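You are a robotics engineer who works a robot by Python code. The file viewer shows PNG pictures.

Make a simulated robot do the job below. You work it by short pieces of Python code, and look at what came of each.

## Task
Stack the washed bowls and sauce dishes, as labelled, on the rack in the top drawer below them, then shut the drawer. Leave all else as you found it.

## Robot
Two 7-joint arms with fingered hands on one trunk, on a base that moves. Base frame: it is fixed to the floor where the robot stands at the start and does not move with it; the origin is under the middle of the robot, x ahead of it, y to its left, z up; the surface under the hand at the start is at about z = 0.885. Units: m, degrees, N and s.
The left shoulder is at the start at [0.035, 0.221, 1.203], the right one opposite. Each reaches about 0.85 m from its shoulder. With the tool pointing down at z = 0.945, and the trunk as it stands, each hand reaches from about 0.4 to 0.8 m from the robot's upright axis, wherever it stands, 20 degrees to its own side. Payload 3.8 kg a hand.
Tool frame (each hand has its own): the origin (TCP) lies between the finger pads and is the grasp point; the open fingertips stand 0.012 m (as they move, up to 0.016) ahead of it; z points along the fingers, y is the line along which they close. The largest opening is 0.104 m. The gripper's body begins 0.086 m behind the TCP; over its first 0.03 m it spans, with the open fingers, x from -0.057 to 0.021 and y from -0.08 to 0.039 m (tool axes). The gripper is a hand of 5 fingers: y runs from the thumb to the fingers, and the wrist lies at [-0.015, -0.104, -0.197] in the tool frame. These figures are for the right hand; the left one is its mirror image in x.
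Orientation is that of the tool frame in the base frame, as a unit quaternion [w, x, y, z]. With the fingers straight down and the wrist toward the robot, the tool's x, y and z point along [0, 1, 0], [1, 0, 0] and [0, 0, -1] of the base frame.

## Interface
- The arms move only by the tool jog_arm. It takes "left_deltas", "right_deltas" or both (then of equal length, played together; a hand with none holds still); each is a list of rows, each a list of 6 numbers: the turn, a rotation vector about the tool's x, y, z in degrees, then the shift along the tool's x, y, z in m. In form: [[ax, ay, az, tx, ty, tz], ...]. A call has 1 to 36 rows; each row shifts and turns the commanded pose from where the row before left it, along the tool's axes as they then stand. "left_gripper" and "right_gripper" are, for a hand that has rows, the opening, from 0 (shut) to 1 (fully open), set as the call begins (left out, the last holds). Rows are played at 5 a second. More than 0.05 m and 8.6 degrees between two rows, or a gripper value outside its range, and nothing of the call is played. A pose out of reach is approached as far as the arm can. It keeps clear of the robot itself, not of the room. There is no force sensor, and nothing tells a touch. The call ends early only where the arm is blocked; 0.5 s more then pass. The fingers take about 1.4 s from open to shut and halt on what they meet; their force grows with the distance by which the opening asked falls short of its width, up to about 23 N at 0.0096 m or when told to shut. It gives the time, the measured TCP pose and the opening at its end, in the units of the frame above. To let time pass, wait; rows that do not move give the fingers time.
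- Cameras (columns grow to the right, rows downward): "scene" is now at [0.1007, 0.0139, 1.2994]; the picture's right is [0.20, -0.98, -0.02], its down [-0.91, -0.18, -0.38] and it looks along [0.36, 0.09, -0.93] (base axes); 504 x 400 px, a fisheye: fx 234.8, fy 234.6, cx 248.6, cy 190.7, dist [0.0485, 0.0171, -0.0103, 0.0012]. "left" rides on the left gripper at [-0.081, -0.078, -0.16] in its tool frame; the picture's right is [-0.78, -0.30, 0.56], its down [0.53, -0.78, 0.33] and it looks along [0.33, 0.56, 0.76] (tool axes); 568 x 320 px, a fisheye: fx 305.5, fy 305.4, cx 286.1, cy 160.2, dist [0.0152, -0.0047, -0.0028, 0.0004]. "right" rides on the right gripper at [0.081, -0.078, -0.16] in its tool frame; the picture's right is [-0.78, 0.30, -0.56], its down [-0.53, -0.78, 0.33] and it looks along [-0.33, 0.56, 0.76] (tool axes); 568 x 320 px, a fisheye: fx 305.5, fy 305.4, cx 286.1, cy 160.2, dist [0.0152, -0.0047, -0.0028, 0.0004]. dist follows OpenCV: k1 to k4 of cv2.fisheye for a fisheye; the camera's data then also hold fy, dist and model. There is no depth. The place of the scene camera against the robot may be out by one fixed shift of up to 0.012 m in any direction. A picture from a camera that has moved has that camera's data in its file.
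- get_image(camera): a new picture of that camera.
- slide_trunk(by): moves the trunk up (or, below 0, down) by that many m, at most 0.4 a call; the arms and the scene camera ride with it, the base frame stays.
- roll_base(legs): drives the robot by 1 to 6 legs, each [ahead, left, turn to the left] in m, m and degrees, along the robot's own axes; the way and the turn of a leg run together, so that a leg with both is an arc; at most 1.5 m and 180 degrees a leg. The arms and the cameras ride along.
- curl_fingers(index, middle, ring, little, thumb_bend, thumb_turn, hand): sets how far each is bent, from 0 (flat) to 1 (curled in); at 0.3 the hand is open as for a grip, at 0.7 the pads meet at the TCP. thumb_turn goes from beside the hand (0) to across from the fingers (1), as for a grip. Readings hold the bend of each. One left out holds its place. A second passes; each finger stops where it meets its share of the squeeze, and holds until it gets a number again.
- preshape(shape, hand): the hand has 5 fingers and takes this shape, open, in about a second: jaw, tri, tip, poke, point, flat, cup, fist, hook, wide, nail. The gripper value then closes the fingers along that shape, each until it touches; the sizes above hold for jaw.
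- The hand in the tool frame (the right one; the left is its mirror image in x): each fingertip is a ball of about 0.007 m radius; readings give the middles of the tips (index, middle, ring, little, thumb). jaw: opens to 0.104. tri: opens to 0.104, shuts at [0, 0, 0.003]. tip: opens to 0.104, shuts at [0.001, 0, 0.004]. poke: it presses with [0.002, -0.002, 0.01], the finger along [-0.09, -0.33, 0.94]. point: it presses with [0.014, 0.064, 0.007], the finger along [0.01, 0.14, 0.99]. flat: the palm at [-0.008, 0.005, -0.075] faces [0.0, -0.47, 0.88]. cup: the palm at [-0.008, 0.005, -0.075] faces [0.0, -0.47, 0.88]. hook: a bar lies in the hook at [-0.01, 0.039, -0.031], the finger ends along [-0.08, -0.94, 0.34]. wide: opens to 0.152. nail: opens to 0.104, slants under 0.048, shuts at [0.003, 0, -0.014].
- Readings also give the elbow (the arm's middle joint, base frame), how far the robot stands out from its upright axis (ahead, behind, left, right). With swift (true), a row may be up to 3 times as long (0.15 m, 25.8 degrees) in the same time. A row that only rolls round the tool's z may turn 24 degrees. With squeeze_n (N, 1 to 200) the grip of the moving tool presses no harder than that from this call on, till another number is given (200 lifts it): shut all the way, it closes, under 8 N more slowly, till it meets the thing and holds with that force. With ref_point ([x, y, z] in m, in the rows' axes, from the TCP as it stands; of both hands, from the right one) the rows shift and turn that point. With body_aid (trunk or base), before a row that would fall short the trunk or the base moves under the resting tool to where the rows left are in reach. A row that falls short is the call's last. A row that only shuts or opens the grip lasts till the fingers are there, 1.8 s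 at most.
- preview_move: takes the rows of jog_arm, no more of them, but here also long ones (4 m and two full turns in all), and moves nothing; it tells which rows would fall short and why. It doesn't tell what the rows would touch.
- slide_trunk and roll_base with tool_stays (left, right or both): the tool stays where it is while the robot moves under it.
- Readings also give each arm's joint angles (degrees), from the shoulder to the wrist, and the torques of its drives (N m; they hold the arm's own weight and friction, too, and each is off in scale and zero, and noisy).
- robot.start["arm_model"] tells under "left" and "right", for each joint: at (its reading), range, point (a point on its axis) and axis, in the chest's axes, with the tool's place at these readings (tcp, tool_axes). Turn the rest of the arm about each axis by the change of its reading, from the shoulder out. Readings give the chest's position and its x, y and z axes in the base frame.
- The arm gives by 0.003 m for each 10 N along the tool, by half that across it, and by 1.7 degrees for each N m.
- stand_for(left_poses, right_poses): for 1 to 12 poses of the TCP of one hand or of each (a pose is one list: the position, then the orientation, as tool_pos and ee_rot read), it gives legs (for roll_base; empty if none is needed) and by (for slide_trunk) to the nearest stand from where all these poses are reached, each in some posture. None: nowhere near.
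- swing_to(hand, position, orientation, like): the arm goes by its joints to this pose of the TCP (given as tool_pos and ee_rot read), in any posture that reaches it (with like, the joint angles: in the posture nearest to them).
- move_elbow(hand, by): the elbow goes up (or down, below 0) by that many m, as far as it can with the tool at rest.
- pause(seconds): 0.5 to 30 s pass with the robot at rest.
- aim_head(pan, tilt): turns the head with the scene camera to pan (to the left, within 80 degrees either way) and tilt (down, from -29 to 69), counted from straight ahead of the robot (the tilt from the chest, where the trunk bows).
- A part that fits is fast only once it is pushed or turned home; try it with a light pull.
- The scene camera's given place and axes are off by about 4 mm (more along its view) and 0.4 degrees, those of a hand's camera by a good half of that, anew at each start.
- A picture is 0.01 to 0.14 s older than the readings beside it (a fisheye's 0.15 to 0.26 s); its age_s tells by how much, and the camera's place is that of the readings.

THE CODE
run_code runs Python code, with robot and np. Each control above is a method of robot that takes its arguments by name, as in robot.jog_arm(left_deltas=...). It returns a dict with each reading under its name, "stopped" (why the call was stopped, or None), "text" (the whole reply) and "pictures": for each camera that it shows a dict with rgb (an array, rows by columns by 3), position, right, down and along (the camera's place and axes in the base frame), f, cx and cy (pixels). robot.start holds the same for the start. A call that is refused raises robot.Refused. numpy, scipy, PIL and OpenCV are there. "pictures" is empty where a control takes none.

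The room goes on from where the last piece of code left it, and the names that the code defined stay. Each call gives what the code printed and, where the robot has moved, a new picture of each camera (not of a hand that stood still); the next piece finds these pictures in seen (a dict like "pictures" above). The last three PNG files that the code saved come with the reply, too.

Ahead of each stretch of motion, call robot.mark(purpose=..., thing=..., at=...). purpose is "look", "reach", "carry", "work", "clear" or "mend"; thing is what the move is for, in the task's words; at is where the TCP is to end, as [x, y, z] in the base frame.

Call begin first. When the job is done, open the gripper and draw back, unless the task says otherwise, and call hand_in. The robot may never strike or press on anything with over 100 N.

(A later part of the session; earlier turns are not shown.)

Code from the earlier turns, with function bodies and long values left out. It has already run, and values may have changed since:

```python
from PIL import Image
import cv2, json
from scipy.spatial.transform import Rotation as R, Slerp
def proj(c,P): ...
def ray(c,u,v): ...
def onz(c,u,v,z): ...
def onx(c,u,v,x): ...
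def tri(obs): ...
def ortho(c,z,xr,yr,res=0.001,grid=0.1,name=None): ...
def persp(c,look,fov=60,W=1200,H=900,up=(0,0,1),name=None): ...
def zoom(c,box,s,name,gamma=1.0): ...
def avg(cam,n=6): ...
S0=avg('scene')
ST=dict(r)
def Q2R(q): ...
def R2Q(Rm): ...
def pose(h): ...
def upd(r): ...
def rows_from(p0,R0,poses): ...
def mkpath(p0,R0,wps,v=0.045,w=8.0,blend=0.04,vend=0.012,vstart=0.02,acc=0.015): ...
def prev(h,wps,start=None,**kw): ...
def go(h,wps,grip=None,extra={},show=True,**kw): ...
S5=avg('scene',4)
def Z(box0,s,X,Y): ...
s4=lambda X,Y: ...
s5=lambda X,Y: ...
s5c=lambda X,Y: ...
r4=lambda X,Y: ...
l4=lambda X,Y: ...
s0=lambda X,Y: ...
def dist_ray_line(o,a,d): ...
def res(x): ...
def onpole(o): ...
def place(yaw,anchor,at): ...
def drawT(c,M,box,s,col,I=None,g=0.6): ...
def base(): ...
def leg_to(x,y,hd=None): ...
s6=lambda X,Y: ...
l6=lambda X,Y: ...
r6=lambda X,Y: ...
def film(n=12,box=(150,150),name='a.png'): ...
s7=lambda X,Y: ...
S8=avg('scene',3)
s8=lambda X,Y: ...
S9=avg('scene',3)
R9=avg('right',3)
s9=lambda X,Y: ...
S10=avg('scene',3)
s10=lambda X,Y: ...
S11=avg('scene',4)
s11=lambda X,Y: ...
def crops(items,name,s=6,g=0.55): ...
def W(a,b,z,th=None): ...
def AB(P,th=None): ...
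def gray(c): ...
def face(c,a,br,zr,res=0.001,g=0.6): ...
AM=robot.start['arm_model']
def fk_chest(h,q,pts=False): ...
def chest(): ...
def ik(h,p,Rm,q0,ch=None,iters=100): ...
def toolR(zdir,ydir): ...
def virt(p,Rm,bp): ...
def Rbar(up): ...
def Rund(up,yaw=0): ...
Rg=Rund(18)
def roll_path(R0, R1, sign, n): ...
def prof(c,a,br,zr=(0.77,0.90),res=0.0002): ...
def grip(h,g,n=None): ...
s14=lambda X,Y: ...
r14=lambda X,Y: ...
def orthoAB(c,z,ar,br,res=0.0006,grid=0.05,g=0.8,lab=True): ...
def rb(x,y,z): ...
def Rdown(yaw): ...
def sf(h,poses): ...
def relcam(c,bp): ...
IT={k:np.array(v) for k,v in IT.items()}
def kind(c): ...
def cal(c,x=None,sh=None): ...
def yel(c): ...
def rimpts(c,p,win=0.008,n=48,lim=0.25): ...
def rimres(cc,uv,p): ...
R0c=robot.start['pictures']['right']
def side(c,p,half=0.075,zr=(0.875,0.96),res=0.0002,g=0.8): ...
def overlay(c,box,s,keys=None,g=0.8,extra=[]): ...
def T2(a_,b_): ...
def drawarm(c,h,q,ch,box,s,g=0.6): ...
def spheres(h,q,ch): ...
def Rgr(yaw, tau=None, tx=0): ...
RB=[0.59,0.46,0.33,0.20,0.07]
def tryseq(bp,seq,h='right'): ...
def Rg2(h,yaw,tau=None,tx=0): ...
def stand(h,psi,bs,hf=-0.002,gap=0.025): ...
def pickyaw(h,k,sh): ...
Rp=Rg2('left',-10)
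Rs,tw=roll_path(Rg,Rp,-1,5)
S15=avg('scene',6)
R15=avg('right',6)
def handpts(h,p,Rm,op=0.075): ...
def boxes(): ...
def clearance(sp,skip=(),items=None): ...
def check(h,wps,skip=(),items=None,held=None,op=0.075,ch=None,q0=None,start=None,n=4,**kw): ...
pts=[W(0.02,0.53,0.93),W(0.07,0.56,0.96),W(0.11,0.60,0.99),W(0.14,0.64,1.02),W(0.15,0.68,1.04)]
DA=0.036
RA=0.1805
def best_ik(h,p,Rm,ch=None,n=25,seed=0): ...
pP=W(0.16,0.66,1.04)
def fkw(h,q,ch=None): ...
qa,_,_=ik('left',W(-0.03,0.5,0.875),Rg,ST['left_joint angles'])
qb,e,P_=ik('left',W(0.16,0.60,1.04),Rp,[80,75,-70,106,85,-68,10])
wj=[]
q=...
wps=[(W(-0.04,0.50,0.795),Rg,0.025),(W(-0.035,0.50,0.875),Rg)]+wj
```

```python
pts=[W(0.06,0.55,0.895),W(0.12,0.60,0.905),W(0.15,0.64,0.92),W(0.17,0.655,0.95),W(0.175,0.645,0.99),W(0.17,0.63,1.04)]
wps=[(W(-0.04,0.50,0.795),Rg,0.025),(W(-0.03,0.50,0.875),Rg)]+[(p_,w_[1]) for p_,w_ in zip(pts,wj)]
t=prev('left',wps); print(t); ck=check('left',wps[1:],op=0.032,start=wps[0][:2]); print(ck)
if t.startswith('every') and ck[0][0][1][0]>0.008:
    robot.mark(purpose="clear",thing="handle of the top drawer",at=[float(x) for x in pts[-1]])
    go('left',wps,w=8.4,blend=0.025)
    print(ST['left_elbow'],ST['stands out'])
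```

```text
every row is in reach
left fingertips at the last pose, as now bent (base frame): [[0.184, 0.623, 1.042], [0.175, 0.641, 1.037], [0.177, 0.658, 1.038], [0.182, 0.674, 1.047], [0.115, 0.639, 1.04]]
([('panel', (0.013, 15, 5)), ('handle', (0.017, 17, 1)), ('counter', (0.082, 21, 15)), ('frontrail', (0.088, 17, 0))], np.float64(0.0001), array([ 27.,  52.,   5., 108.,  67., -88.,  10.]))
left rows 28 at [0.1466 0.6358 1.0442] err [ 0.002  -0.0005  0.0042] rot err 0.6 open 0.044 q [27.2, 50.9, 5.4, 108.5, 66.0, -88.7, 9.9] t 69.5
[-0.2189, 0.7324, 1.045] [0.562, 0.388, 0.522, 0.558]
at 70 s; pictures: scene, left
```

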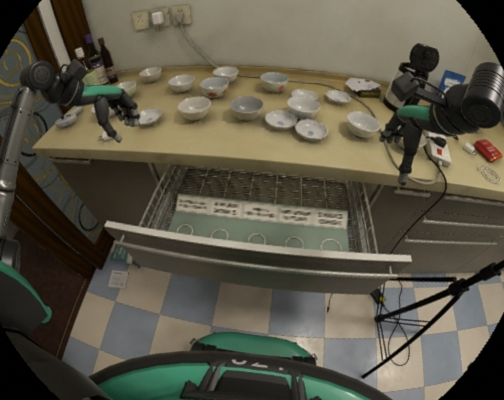

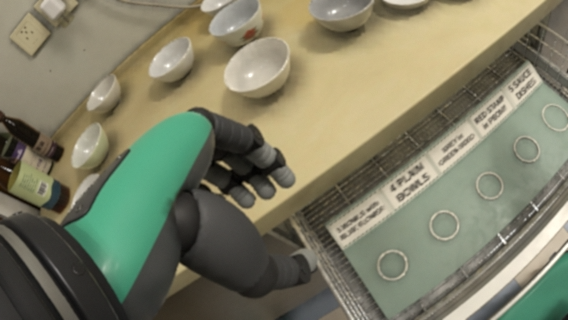

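```python
def shot(cam,n=5):
    c=avg(cam,n); c['kind']=cam; c['hd']=base()[2]; return c
L16=shot('left',12); S16=shot('scene',6)
def labelview(c,br=(0.0,0.66),res=0.0004):
    B,Sx=np.meshgrid(np.arange(br[1],br[0],-res),np.arange(0.085,-0.01,-res))
    uv=proj(cal(c),W(0.2305+DA+Sx*0.81,B,0.60+Sx*0.585)).astype(np.float32)
    return cv2.remap(c['rgb'],uv[...,0],uv[...,1],cv2.INTER_LANCZOS4)
Image.fromarray(np.vstack([labelview(L16),labelview(R15)])).save('a.png')
orthoAB(cal(L16),0.598,(0.0,0.38),(-0.1,0.8)).save('b.png')
zoom(L16,(60,0,400,200),5,'c.png',0.9)
```

```text
at 70 s; pictures: a.png, b.png, c.png
```

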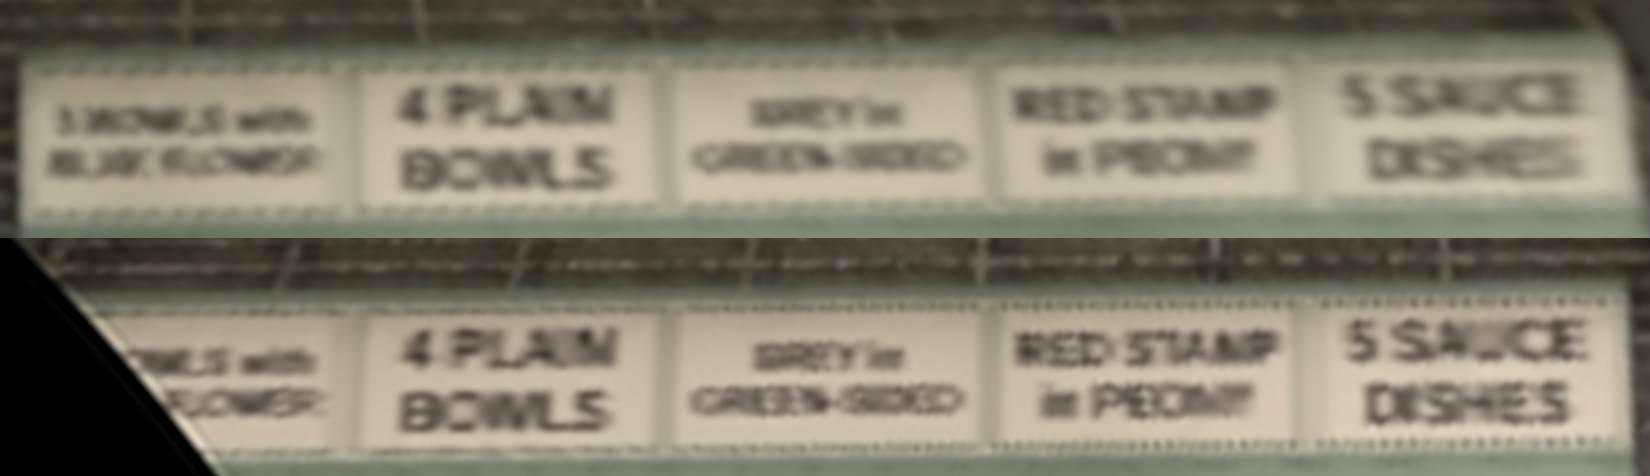

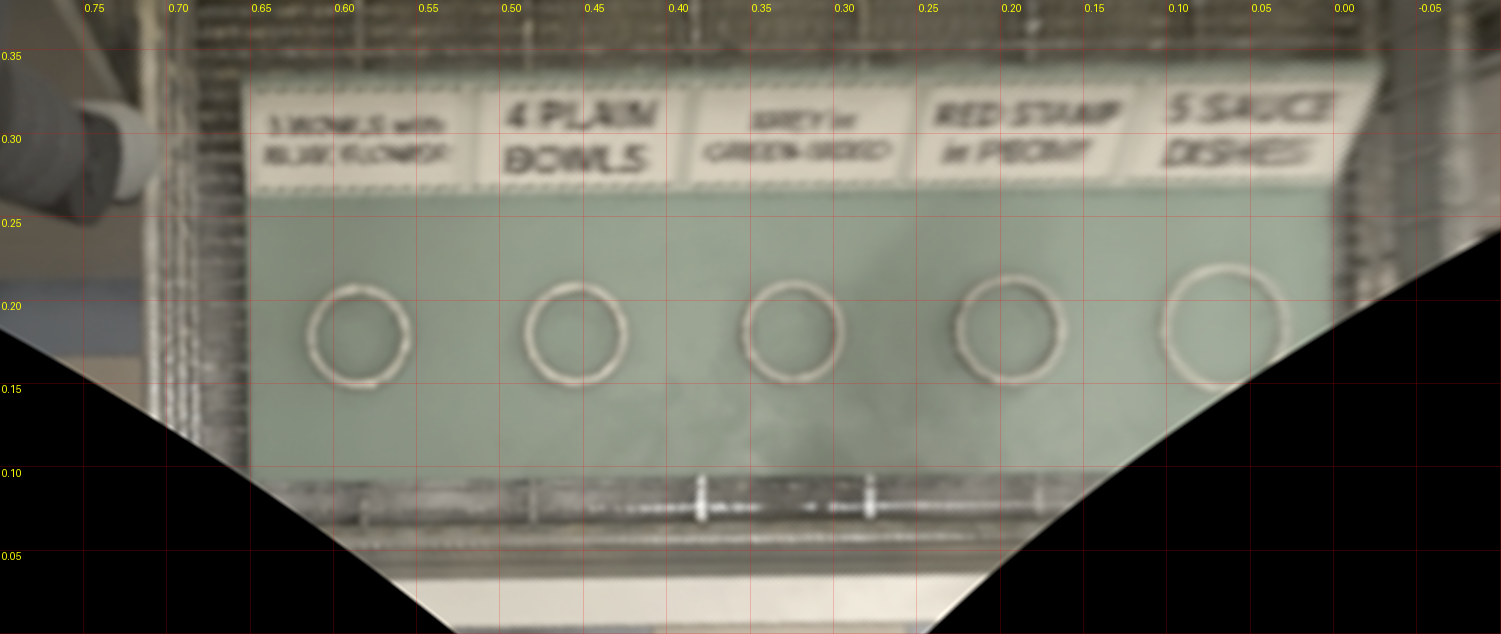

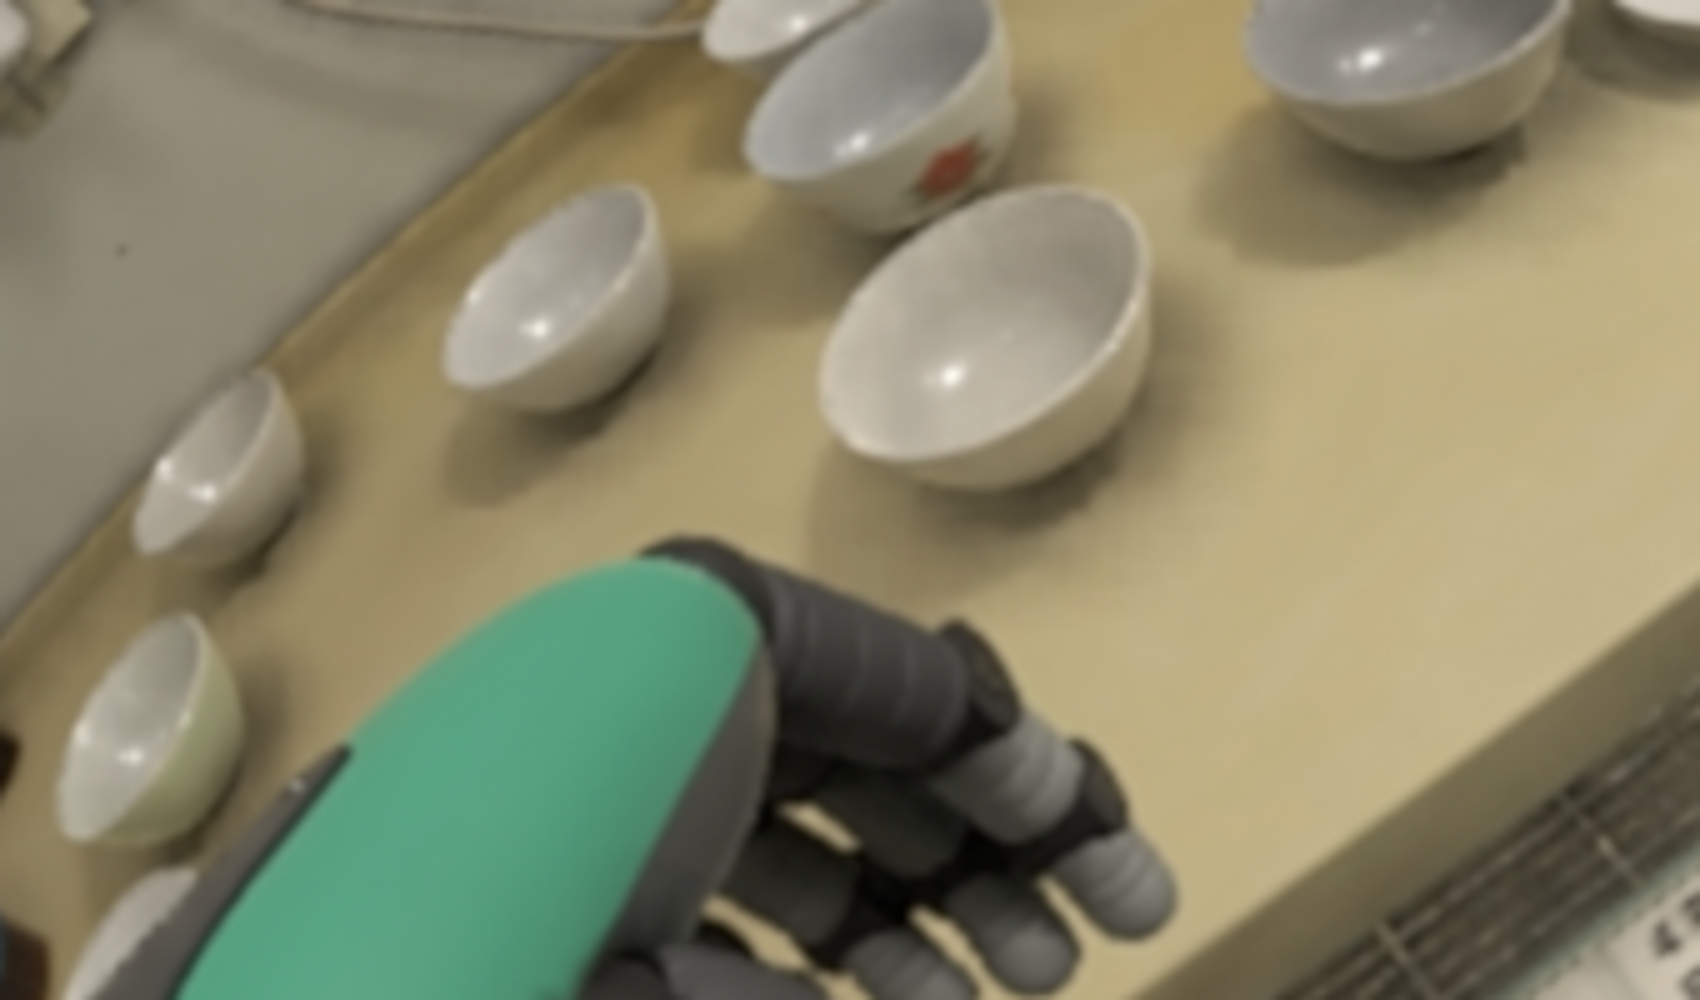

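```python
robot.mark(purpose="reach",thing="bowl with blue flower",at=[float(x) for x in W(0.457,0.025,0.935)])
P=W(-0.192,0.44,0)
r=upd(robot.roll_base(legs=[leg_to(P[0],P[1],2.5)])); print(ST['time'],base(),AB([base()[0],base()[1],0]))
L17=shot('left',12); S17=shot('scene',8); R17=shot('right',12)
Image.fromarray(np.vstack([labelview(L17,(0.26,0.66),0.00025),labelview(R17,(0.26,0.66),0.00025),labelview(S17,(0.26,0.66),0.00025)])).save('a.png')
zoom(L17,(60,0,400,200),5,'b.png',0.9)
zoom(S17,(20,50,400,200),4,'c.png',0.9)
```

```text
71.8 [-0.2093  0.4342  2.4   ] [-0.19170616  0.44224979  0.        ]
at 72 s; pictures: scene, right, left, a.png, b.png, c.png
```

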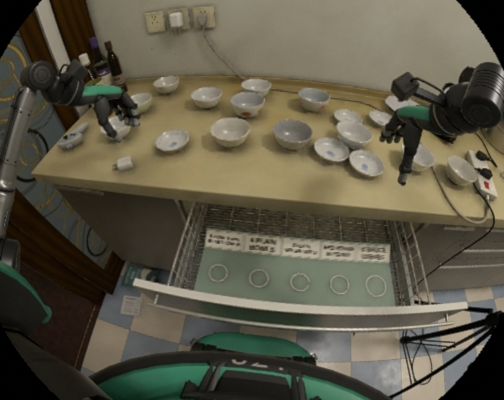

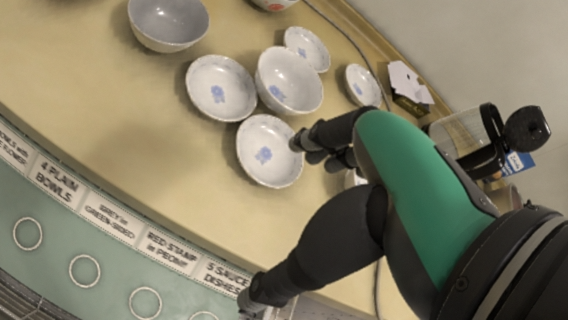

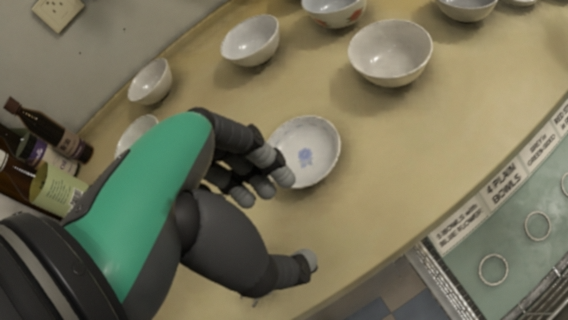

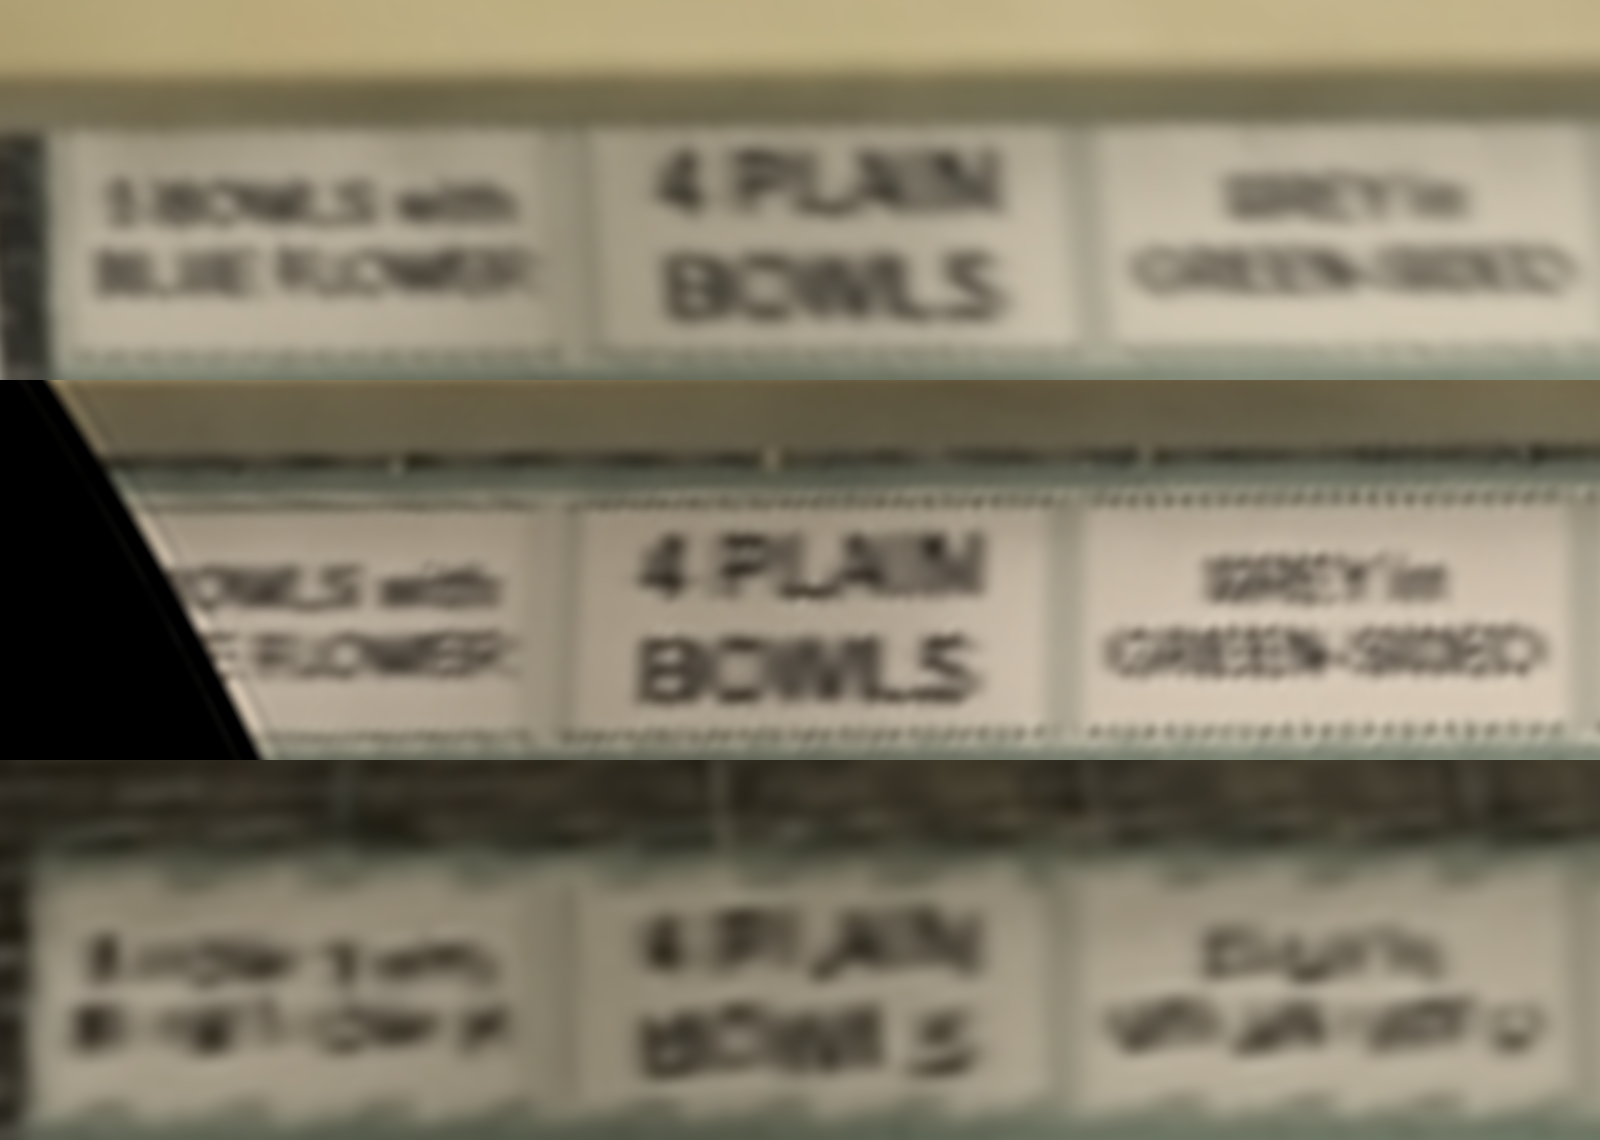

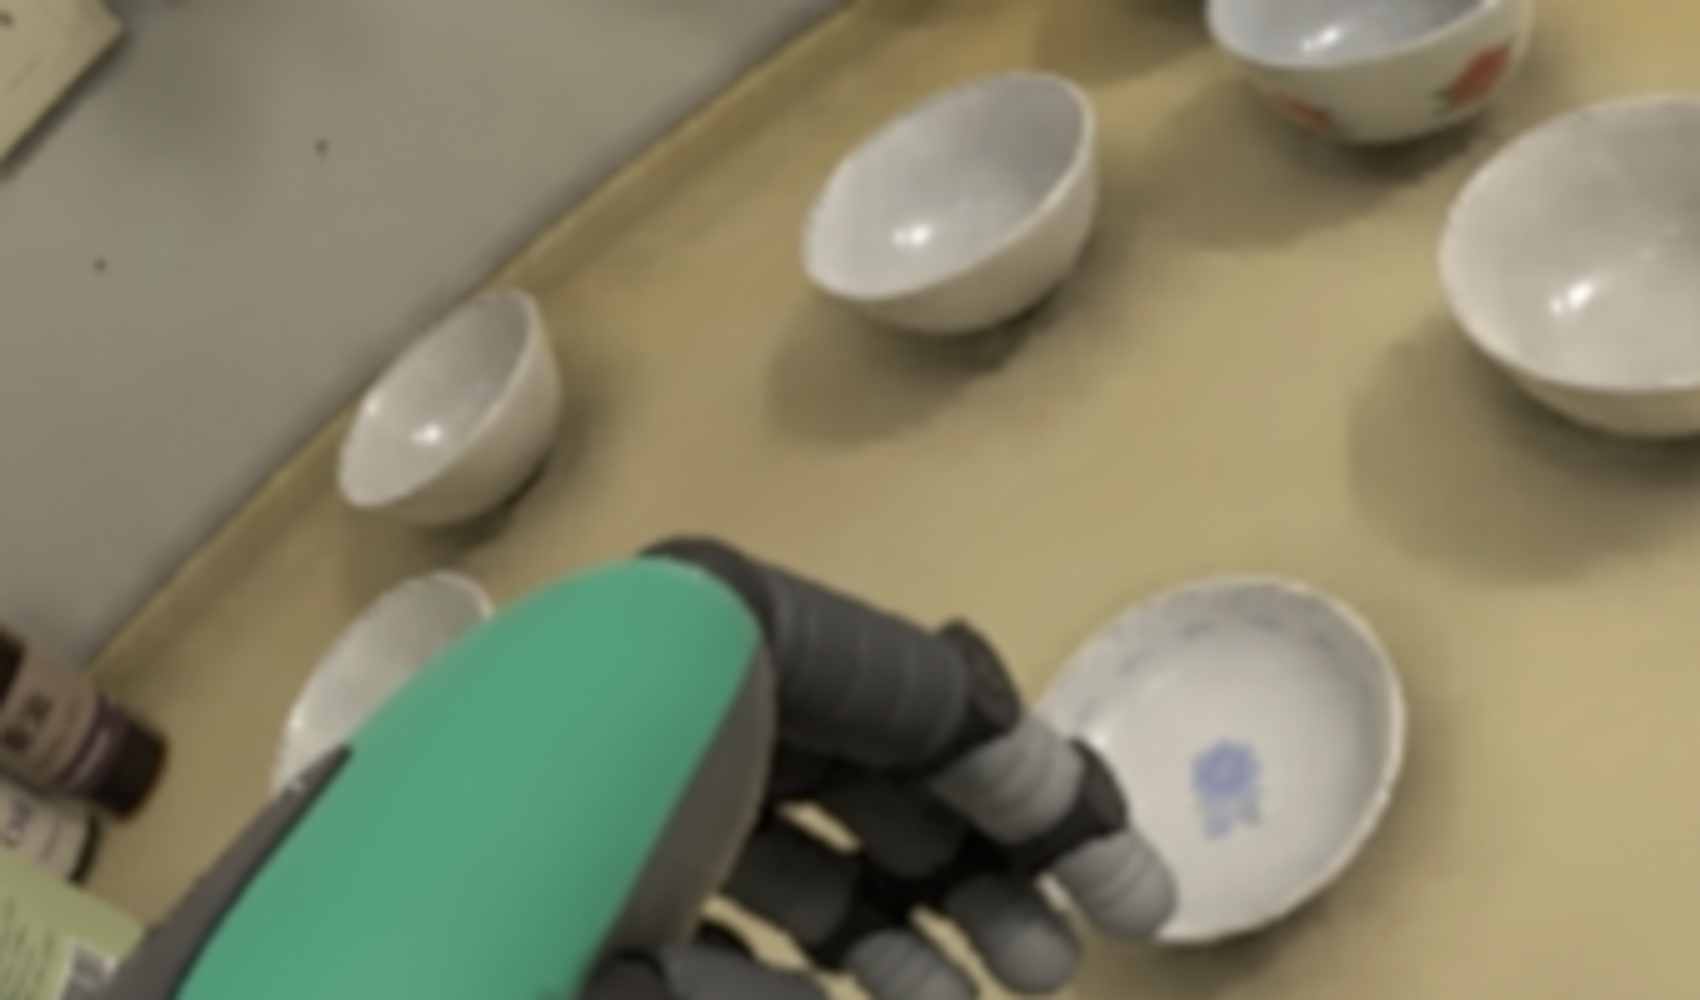

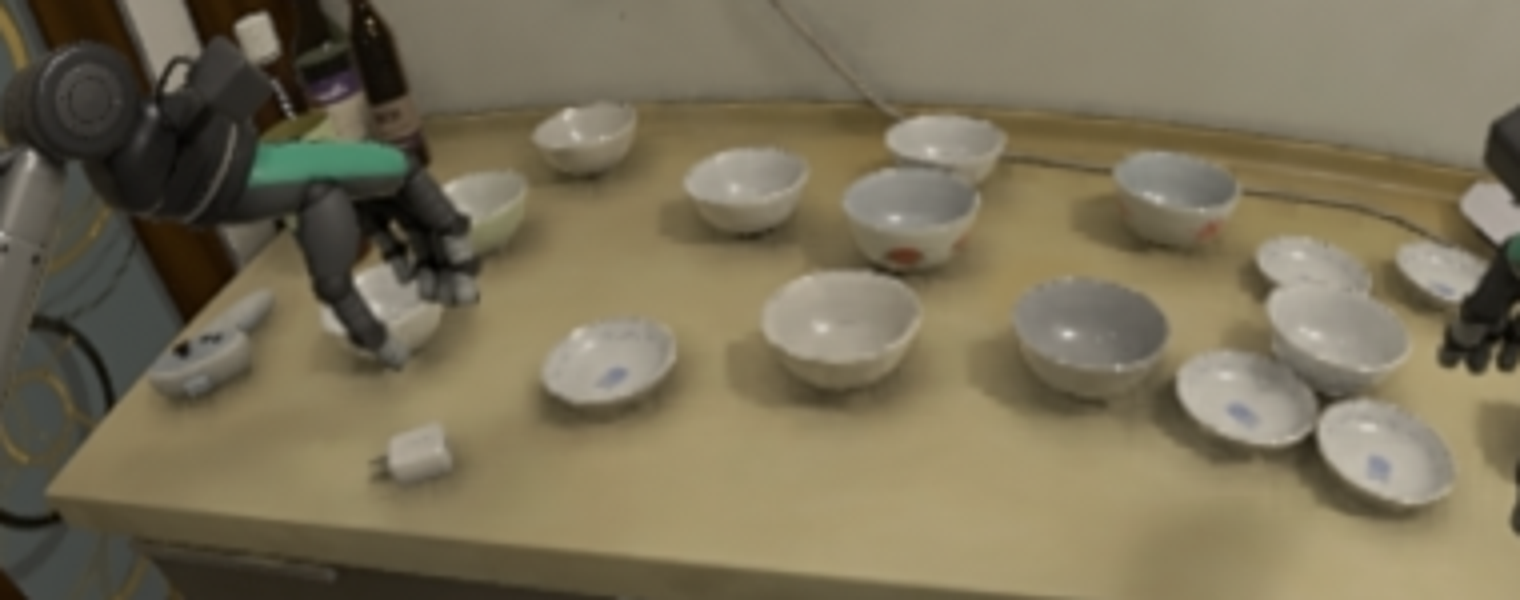

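```python
def topview(c,k,half=0.075,res=0.0003,z=None,g=1.0,gain=True):
    p=IT[k] if isinstance(k,str) else k
    im=np.array(orthoAB(cal(c),p[2] if z is None else z,(p[0]-half,p[0]+half),(p[1]-half,p[1]+half),res,grid=0,g=g))[:499,:499]
    return im
ims=[topview(R0c,'A'),topview(R9,'A'),topview(S0,'A'),topview(R9,'B'),topview(L17,'E'),topview(L16,'E')]
Image.fromarray(np.vstack([np.hstack(ims[:3]),np.hstack(ims[3:])])).save('a.png')
zoom(R0c,(0,120,220,320),6,'b.png',1.0)
crops([(S10,(448,145),25),(S9,(433,124),25),(S11,(476,142),25),(S8,(423,113),25),(S5,(160,172),40-15),(S10,(287,175),25)],'c.png',s=10,g=0.9)
```

```text
at 72 s; pictures: a.png, b.png, c.png
```

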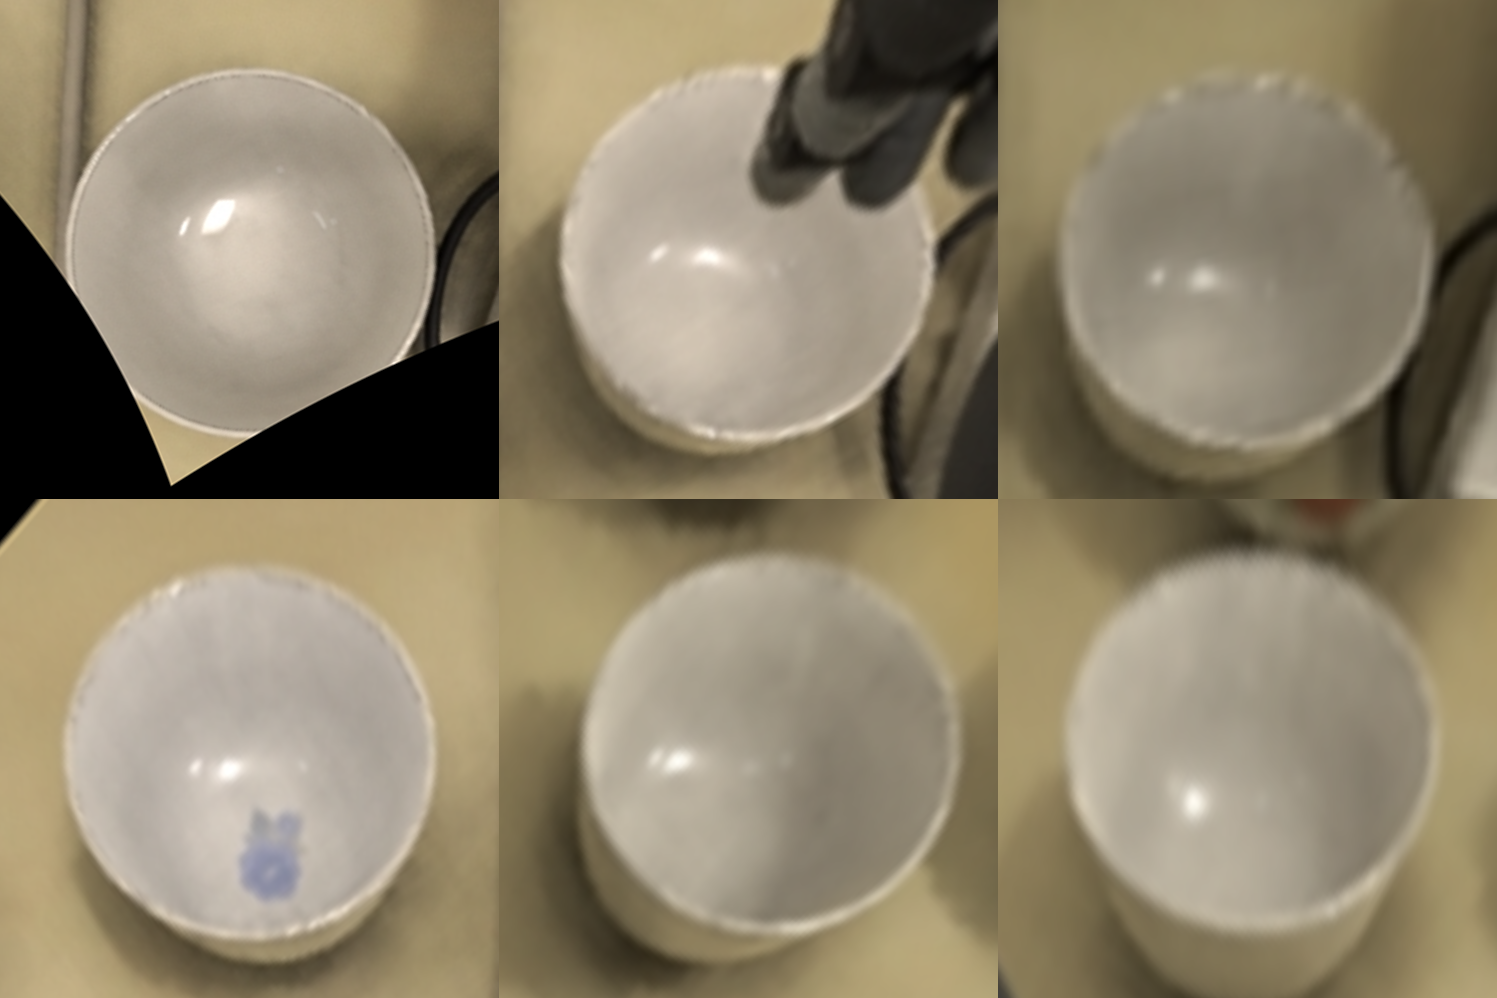

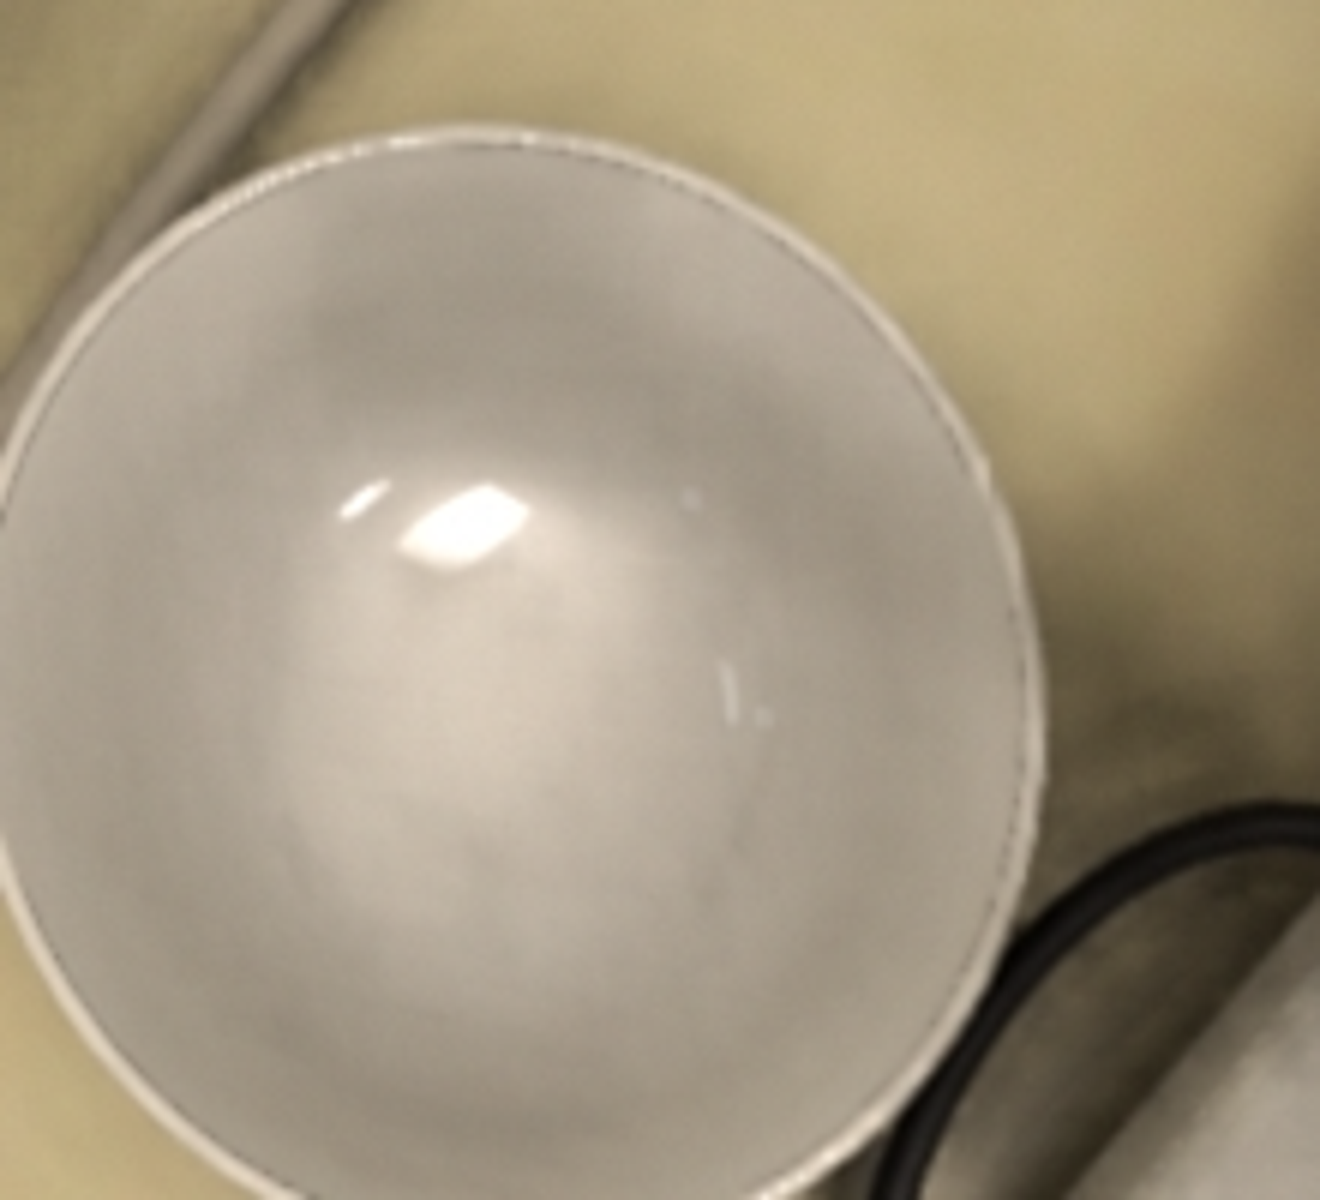

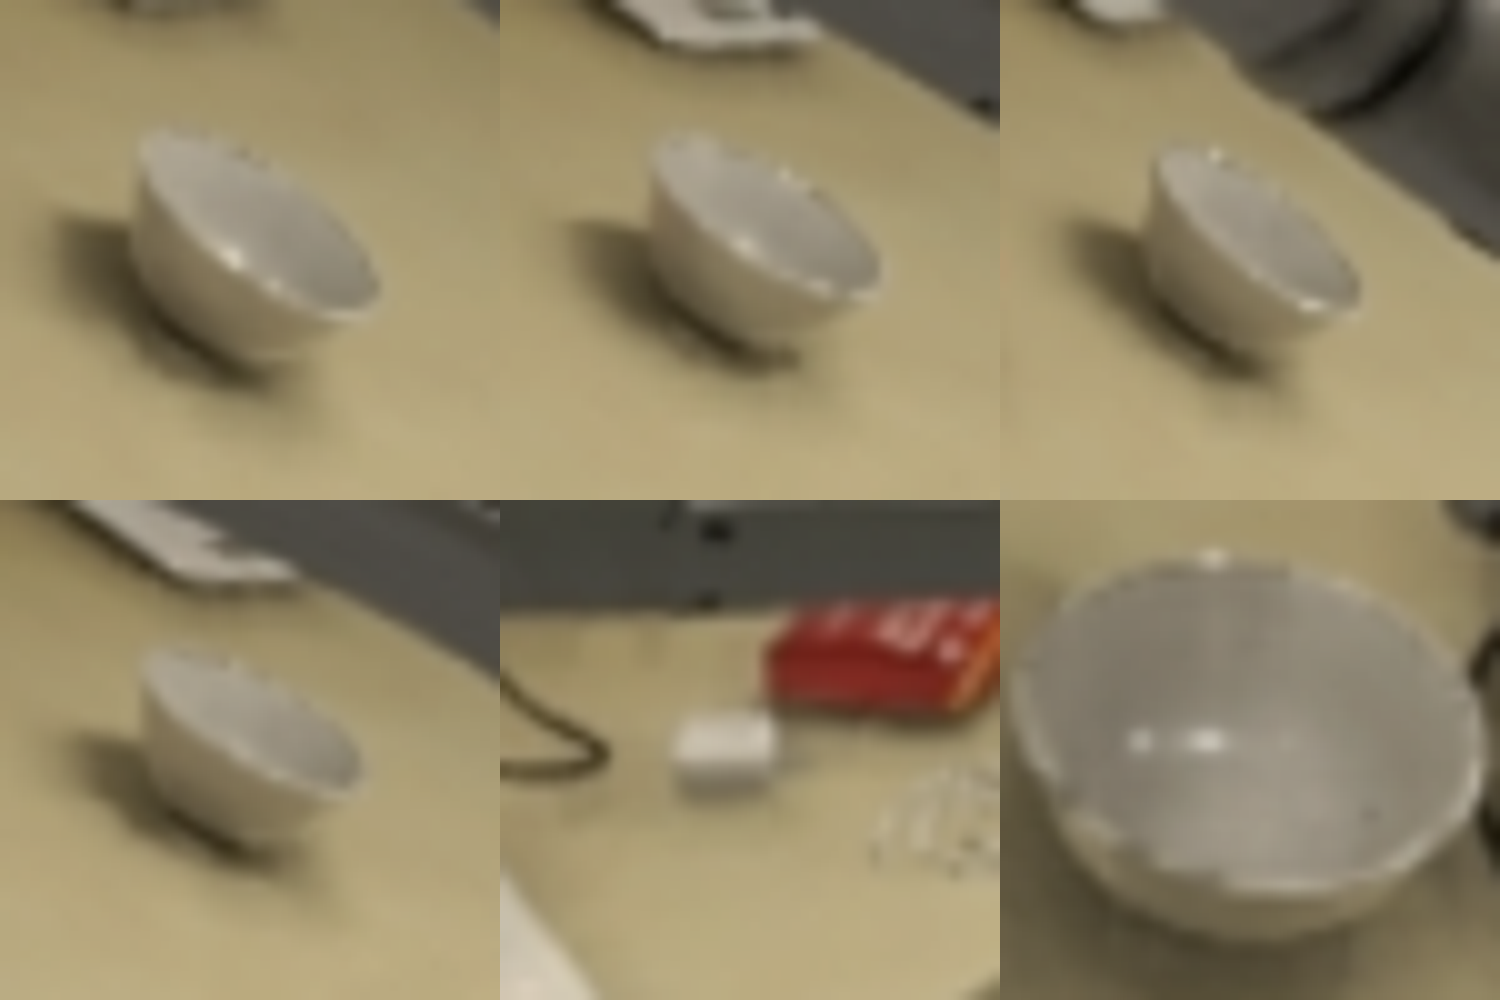

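```python
print('J',tri([(cal(S10),448,144.5),(cal(S8),423.3,111),(cal(S11),476.5,140.5),(cal(S9),434.3,121.5)]))
CX=0.005
def tcp_for(h,c,Rm):
    """TCP position that puts the grip's middle at c"""
    return np.array(c)-Rm.apply([-CX if h=='right' else CX,0,0.003])
robot.mark(purpose="reach",thing="bowl with blue flower",at=[float(x) for x in W(0.457,0.025,0.935)])
r=upd(robot.preshape(shape='wide',hand='right')); print(ST['right_opening'],ST['right_fingertips'],ST['right_bend'])
Rk=Rg2('right',-5); p=IT['B']
wps=[(tcp_for('right',W(p[0]-0.01,p[1]+0.01,1.0),Rk),Rk),(tcp_for('right',W(p[0],p[1],0.965),Rk),Rk)]
print(prev('right',wps),check('right',wps,items=IT))
go('right',wps,grip=0.88)
print(ST['right_opening'],ST['right_fingertips'],ST['right_bend'])
Rc=shot('right',4); overlay(Rc,(0,0,568,320),3).save('a.png')
```

```text
J (array([ 0.47175558, -0.80794733,  0.93366892]), [array([ 0.3, -1.1]), array([-0.2, -0.1]), array([0.1, 0.9]), array([-0.3,  0.3])])
0.1484 [[0.0058, 0.0823, -0.0128], [-0.0103, 0.0807, -0.0121], [-0.027, 0.0803, -0.0123], [-0.044, 0.0725, -0.032], [-0.0002, -0.0833, -0.0137]] [0.15, 0.17, 0.16, 0.06, 0.0, 1.0]
every row is in reach
right fingertips at the last pose, as now bent (base frame): [[0.537, 0.045, 0.984], [0.535, 0.029, 0.979], [0.534, 0.012, 0.978], [0.526, -0.007, 0.992], [0.372, 0.047, 0.984]] ([('B', (0.022, 17, 8)), ('counter', (0.07, 17, 8)), ('kettle', (0.084, 26, 8)), ('A', (0.095, 28, 8))], np.float64(0.0001), array([ 85.,  58., -82.,  62.,  91., -49.,  11.]))
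right rows 9 at [0.4551 0.0471 0.9695] err [-0.0008  0.      0.0005] rot err 0.4 open 0.134 q [83.3, 57.5, -79.0, 61.6, 89.7, -50.0, 10.2] t 75.1
0.134 [[0.0062, 0.0736, -0.0069], [-0.011, 0.0734, -0.005], [-0.0273, 0.0743, -0.0089], [-0.0439, 0.07, -0.0293], [-0.0006, -0.0742, -0.0061]] [0.22, 0.22, 0.2, 0.12, 0.0, 1.0]
at 75 s; pictures: scene, right, a.png
```

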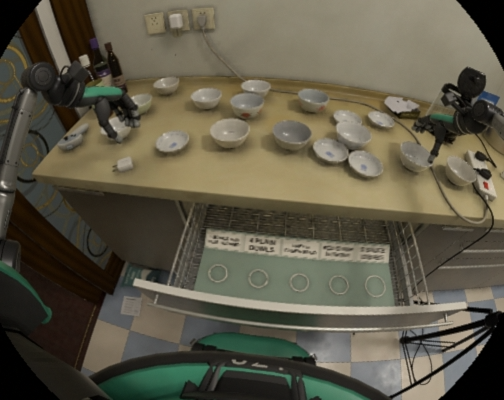

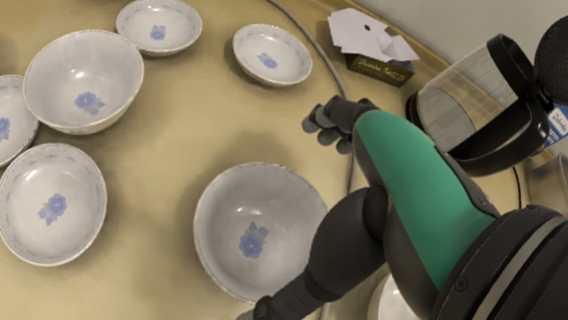

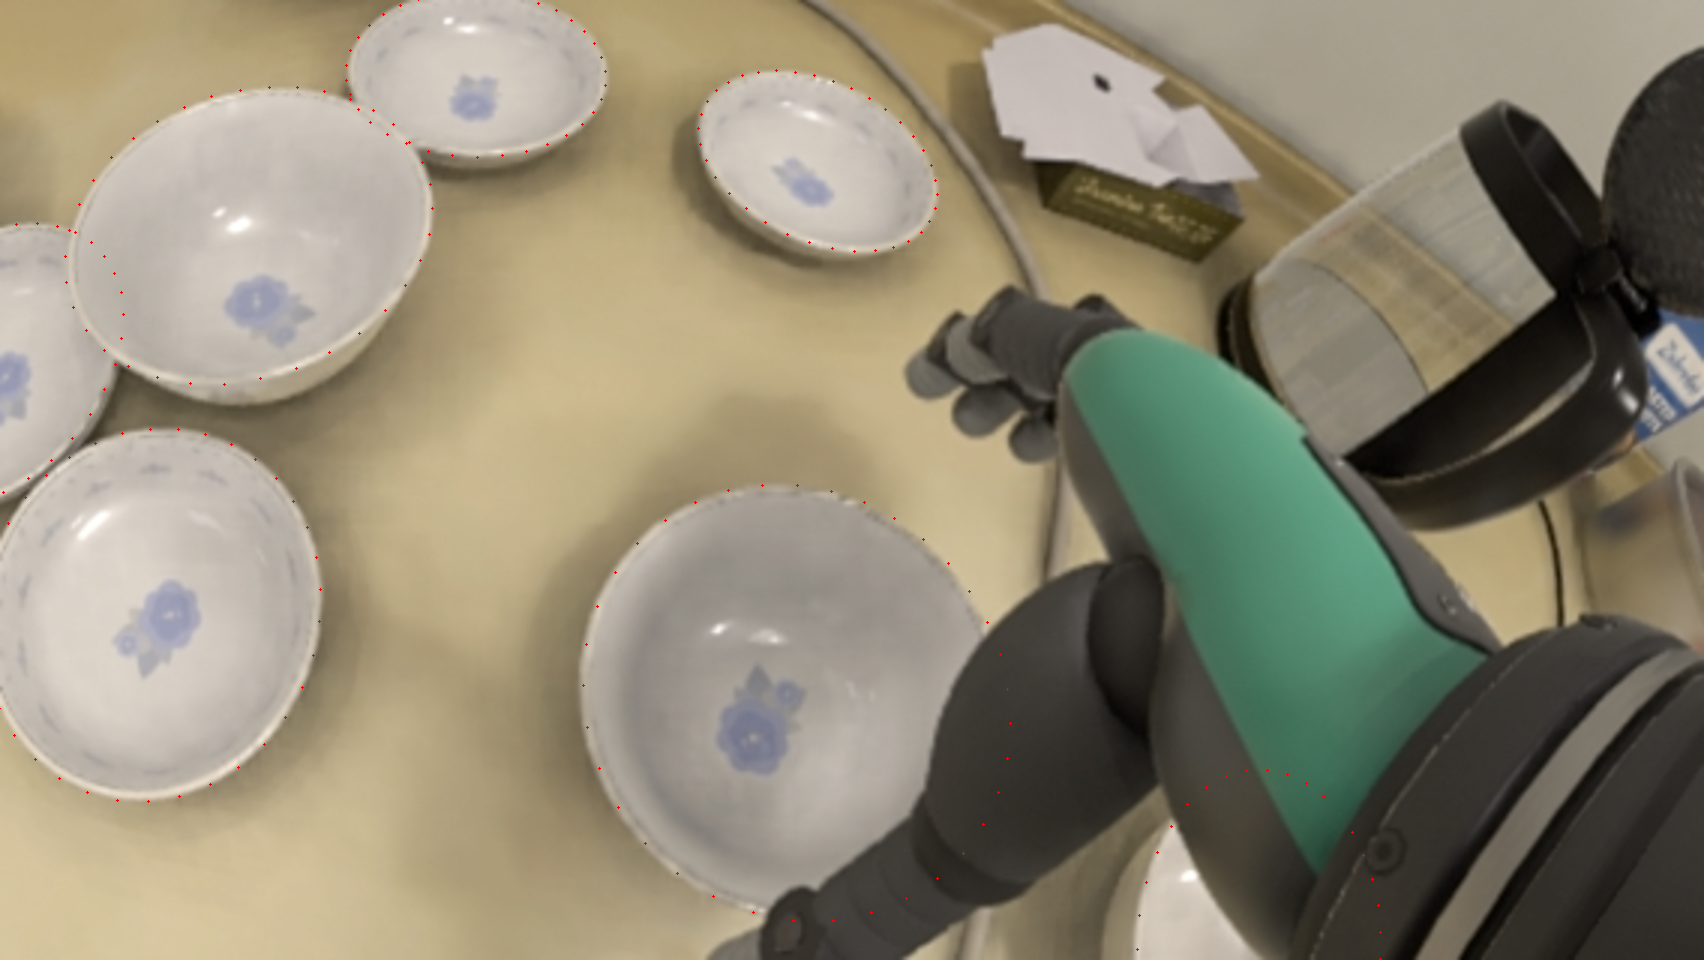

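```python
go('right',[(tcp_for('right',W(p[0],p[1],0.9290),Rk),Rk)],v=0.02,vend=0.006,acc=0.008)
grip('right',0.56,12)
Ra=shot('right',2); print(ST['right_bend'])
robot.mark(purpose="carry",thing="bowl with blue flower",at=[float(x) for x in W(RA,RB[0],0.645)])
go('right',[(tcp_for('right',W(p[0]-0.005,p[1],0.965),Rk),Rk)],v=0.015,vstart=0.008,acc=0.006)
print(ST['right_fingertips'])
Rb_=shot('right',3)
Image.fromarray(np.hstack([np.array(zoom(c,(150,80,400,320),3,'tmp0.jpg',0.8)) for c in (Ra,Rb_)])).save('a.png')
Sx=shot('scene',3); zoom(Sx,(370,100,490,200),10,'b.png',0.8)
```

```text
right rows 3 at [0.4566 0.0454 0.9335] err [ 0.0007 -0.0017  0.0005] rot err 0.4 open 0.134 q [79.3, 56.2, -78.8, 59.6, 89.7, -46.0, 9.5] t 76.2
right opening 0.1086 tips [[0.0053, 0.0594, 0.0023], [-0.0112, 0.0558, 0.0041], [-0.0269, 0.054, -0.0007], [-0.0432, 0.0528, -0.0171], [0.0021, -0.0637, -0.0014]] t 77.6
[0.29, 0.33, 0.34, 0.35, 0.38, 0.97]
right rows 4 at [0.4519 0.0461 0.9669] err [ 0.001  -0.0008 -0.0021] rot err 0.2 open 0.1092 q [84.3, 59.0, -81.1, 63.6, 90.4, -48.9, 11.1] t 78.8
[[0.0067, 0.0598, 0.0026], [-0.0113, 0.0554, 0.0043], [-0.0275, 0.0531, 0.0006], [-0.0432, 0.0528, -0.0171], [-0.0003, -0.0625, -0.0002]]
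at 79 s; pictures: scene, right, a.png, b.png
```

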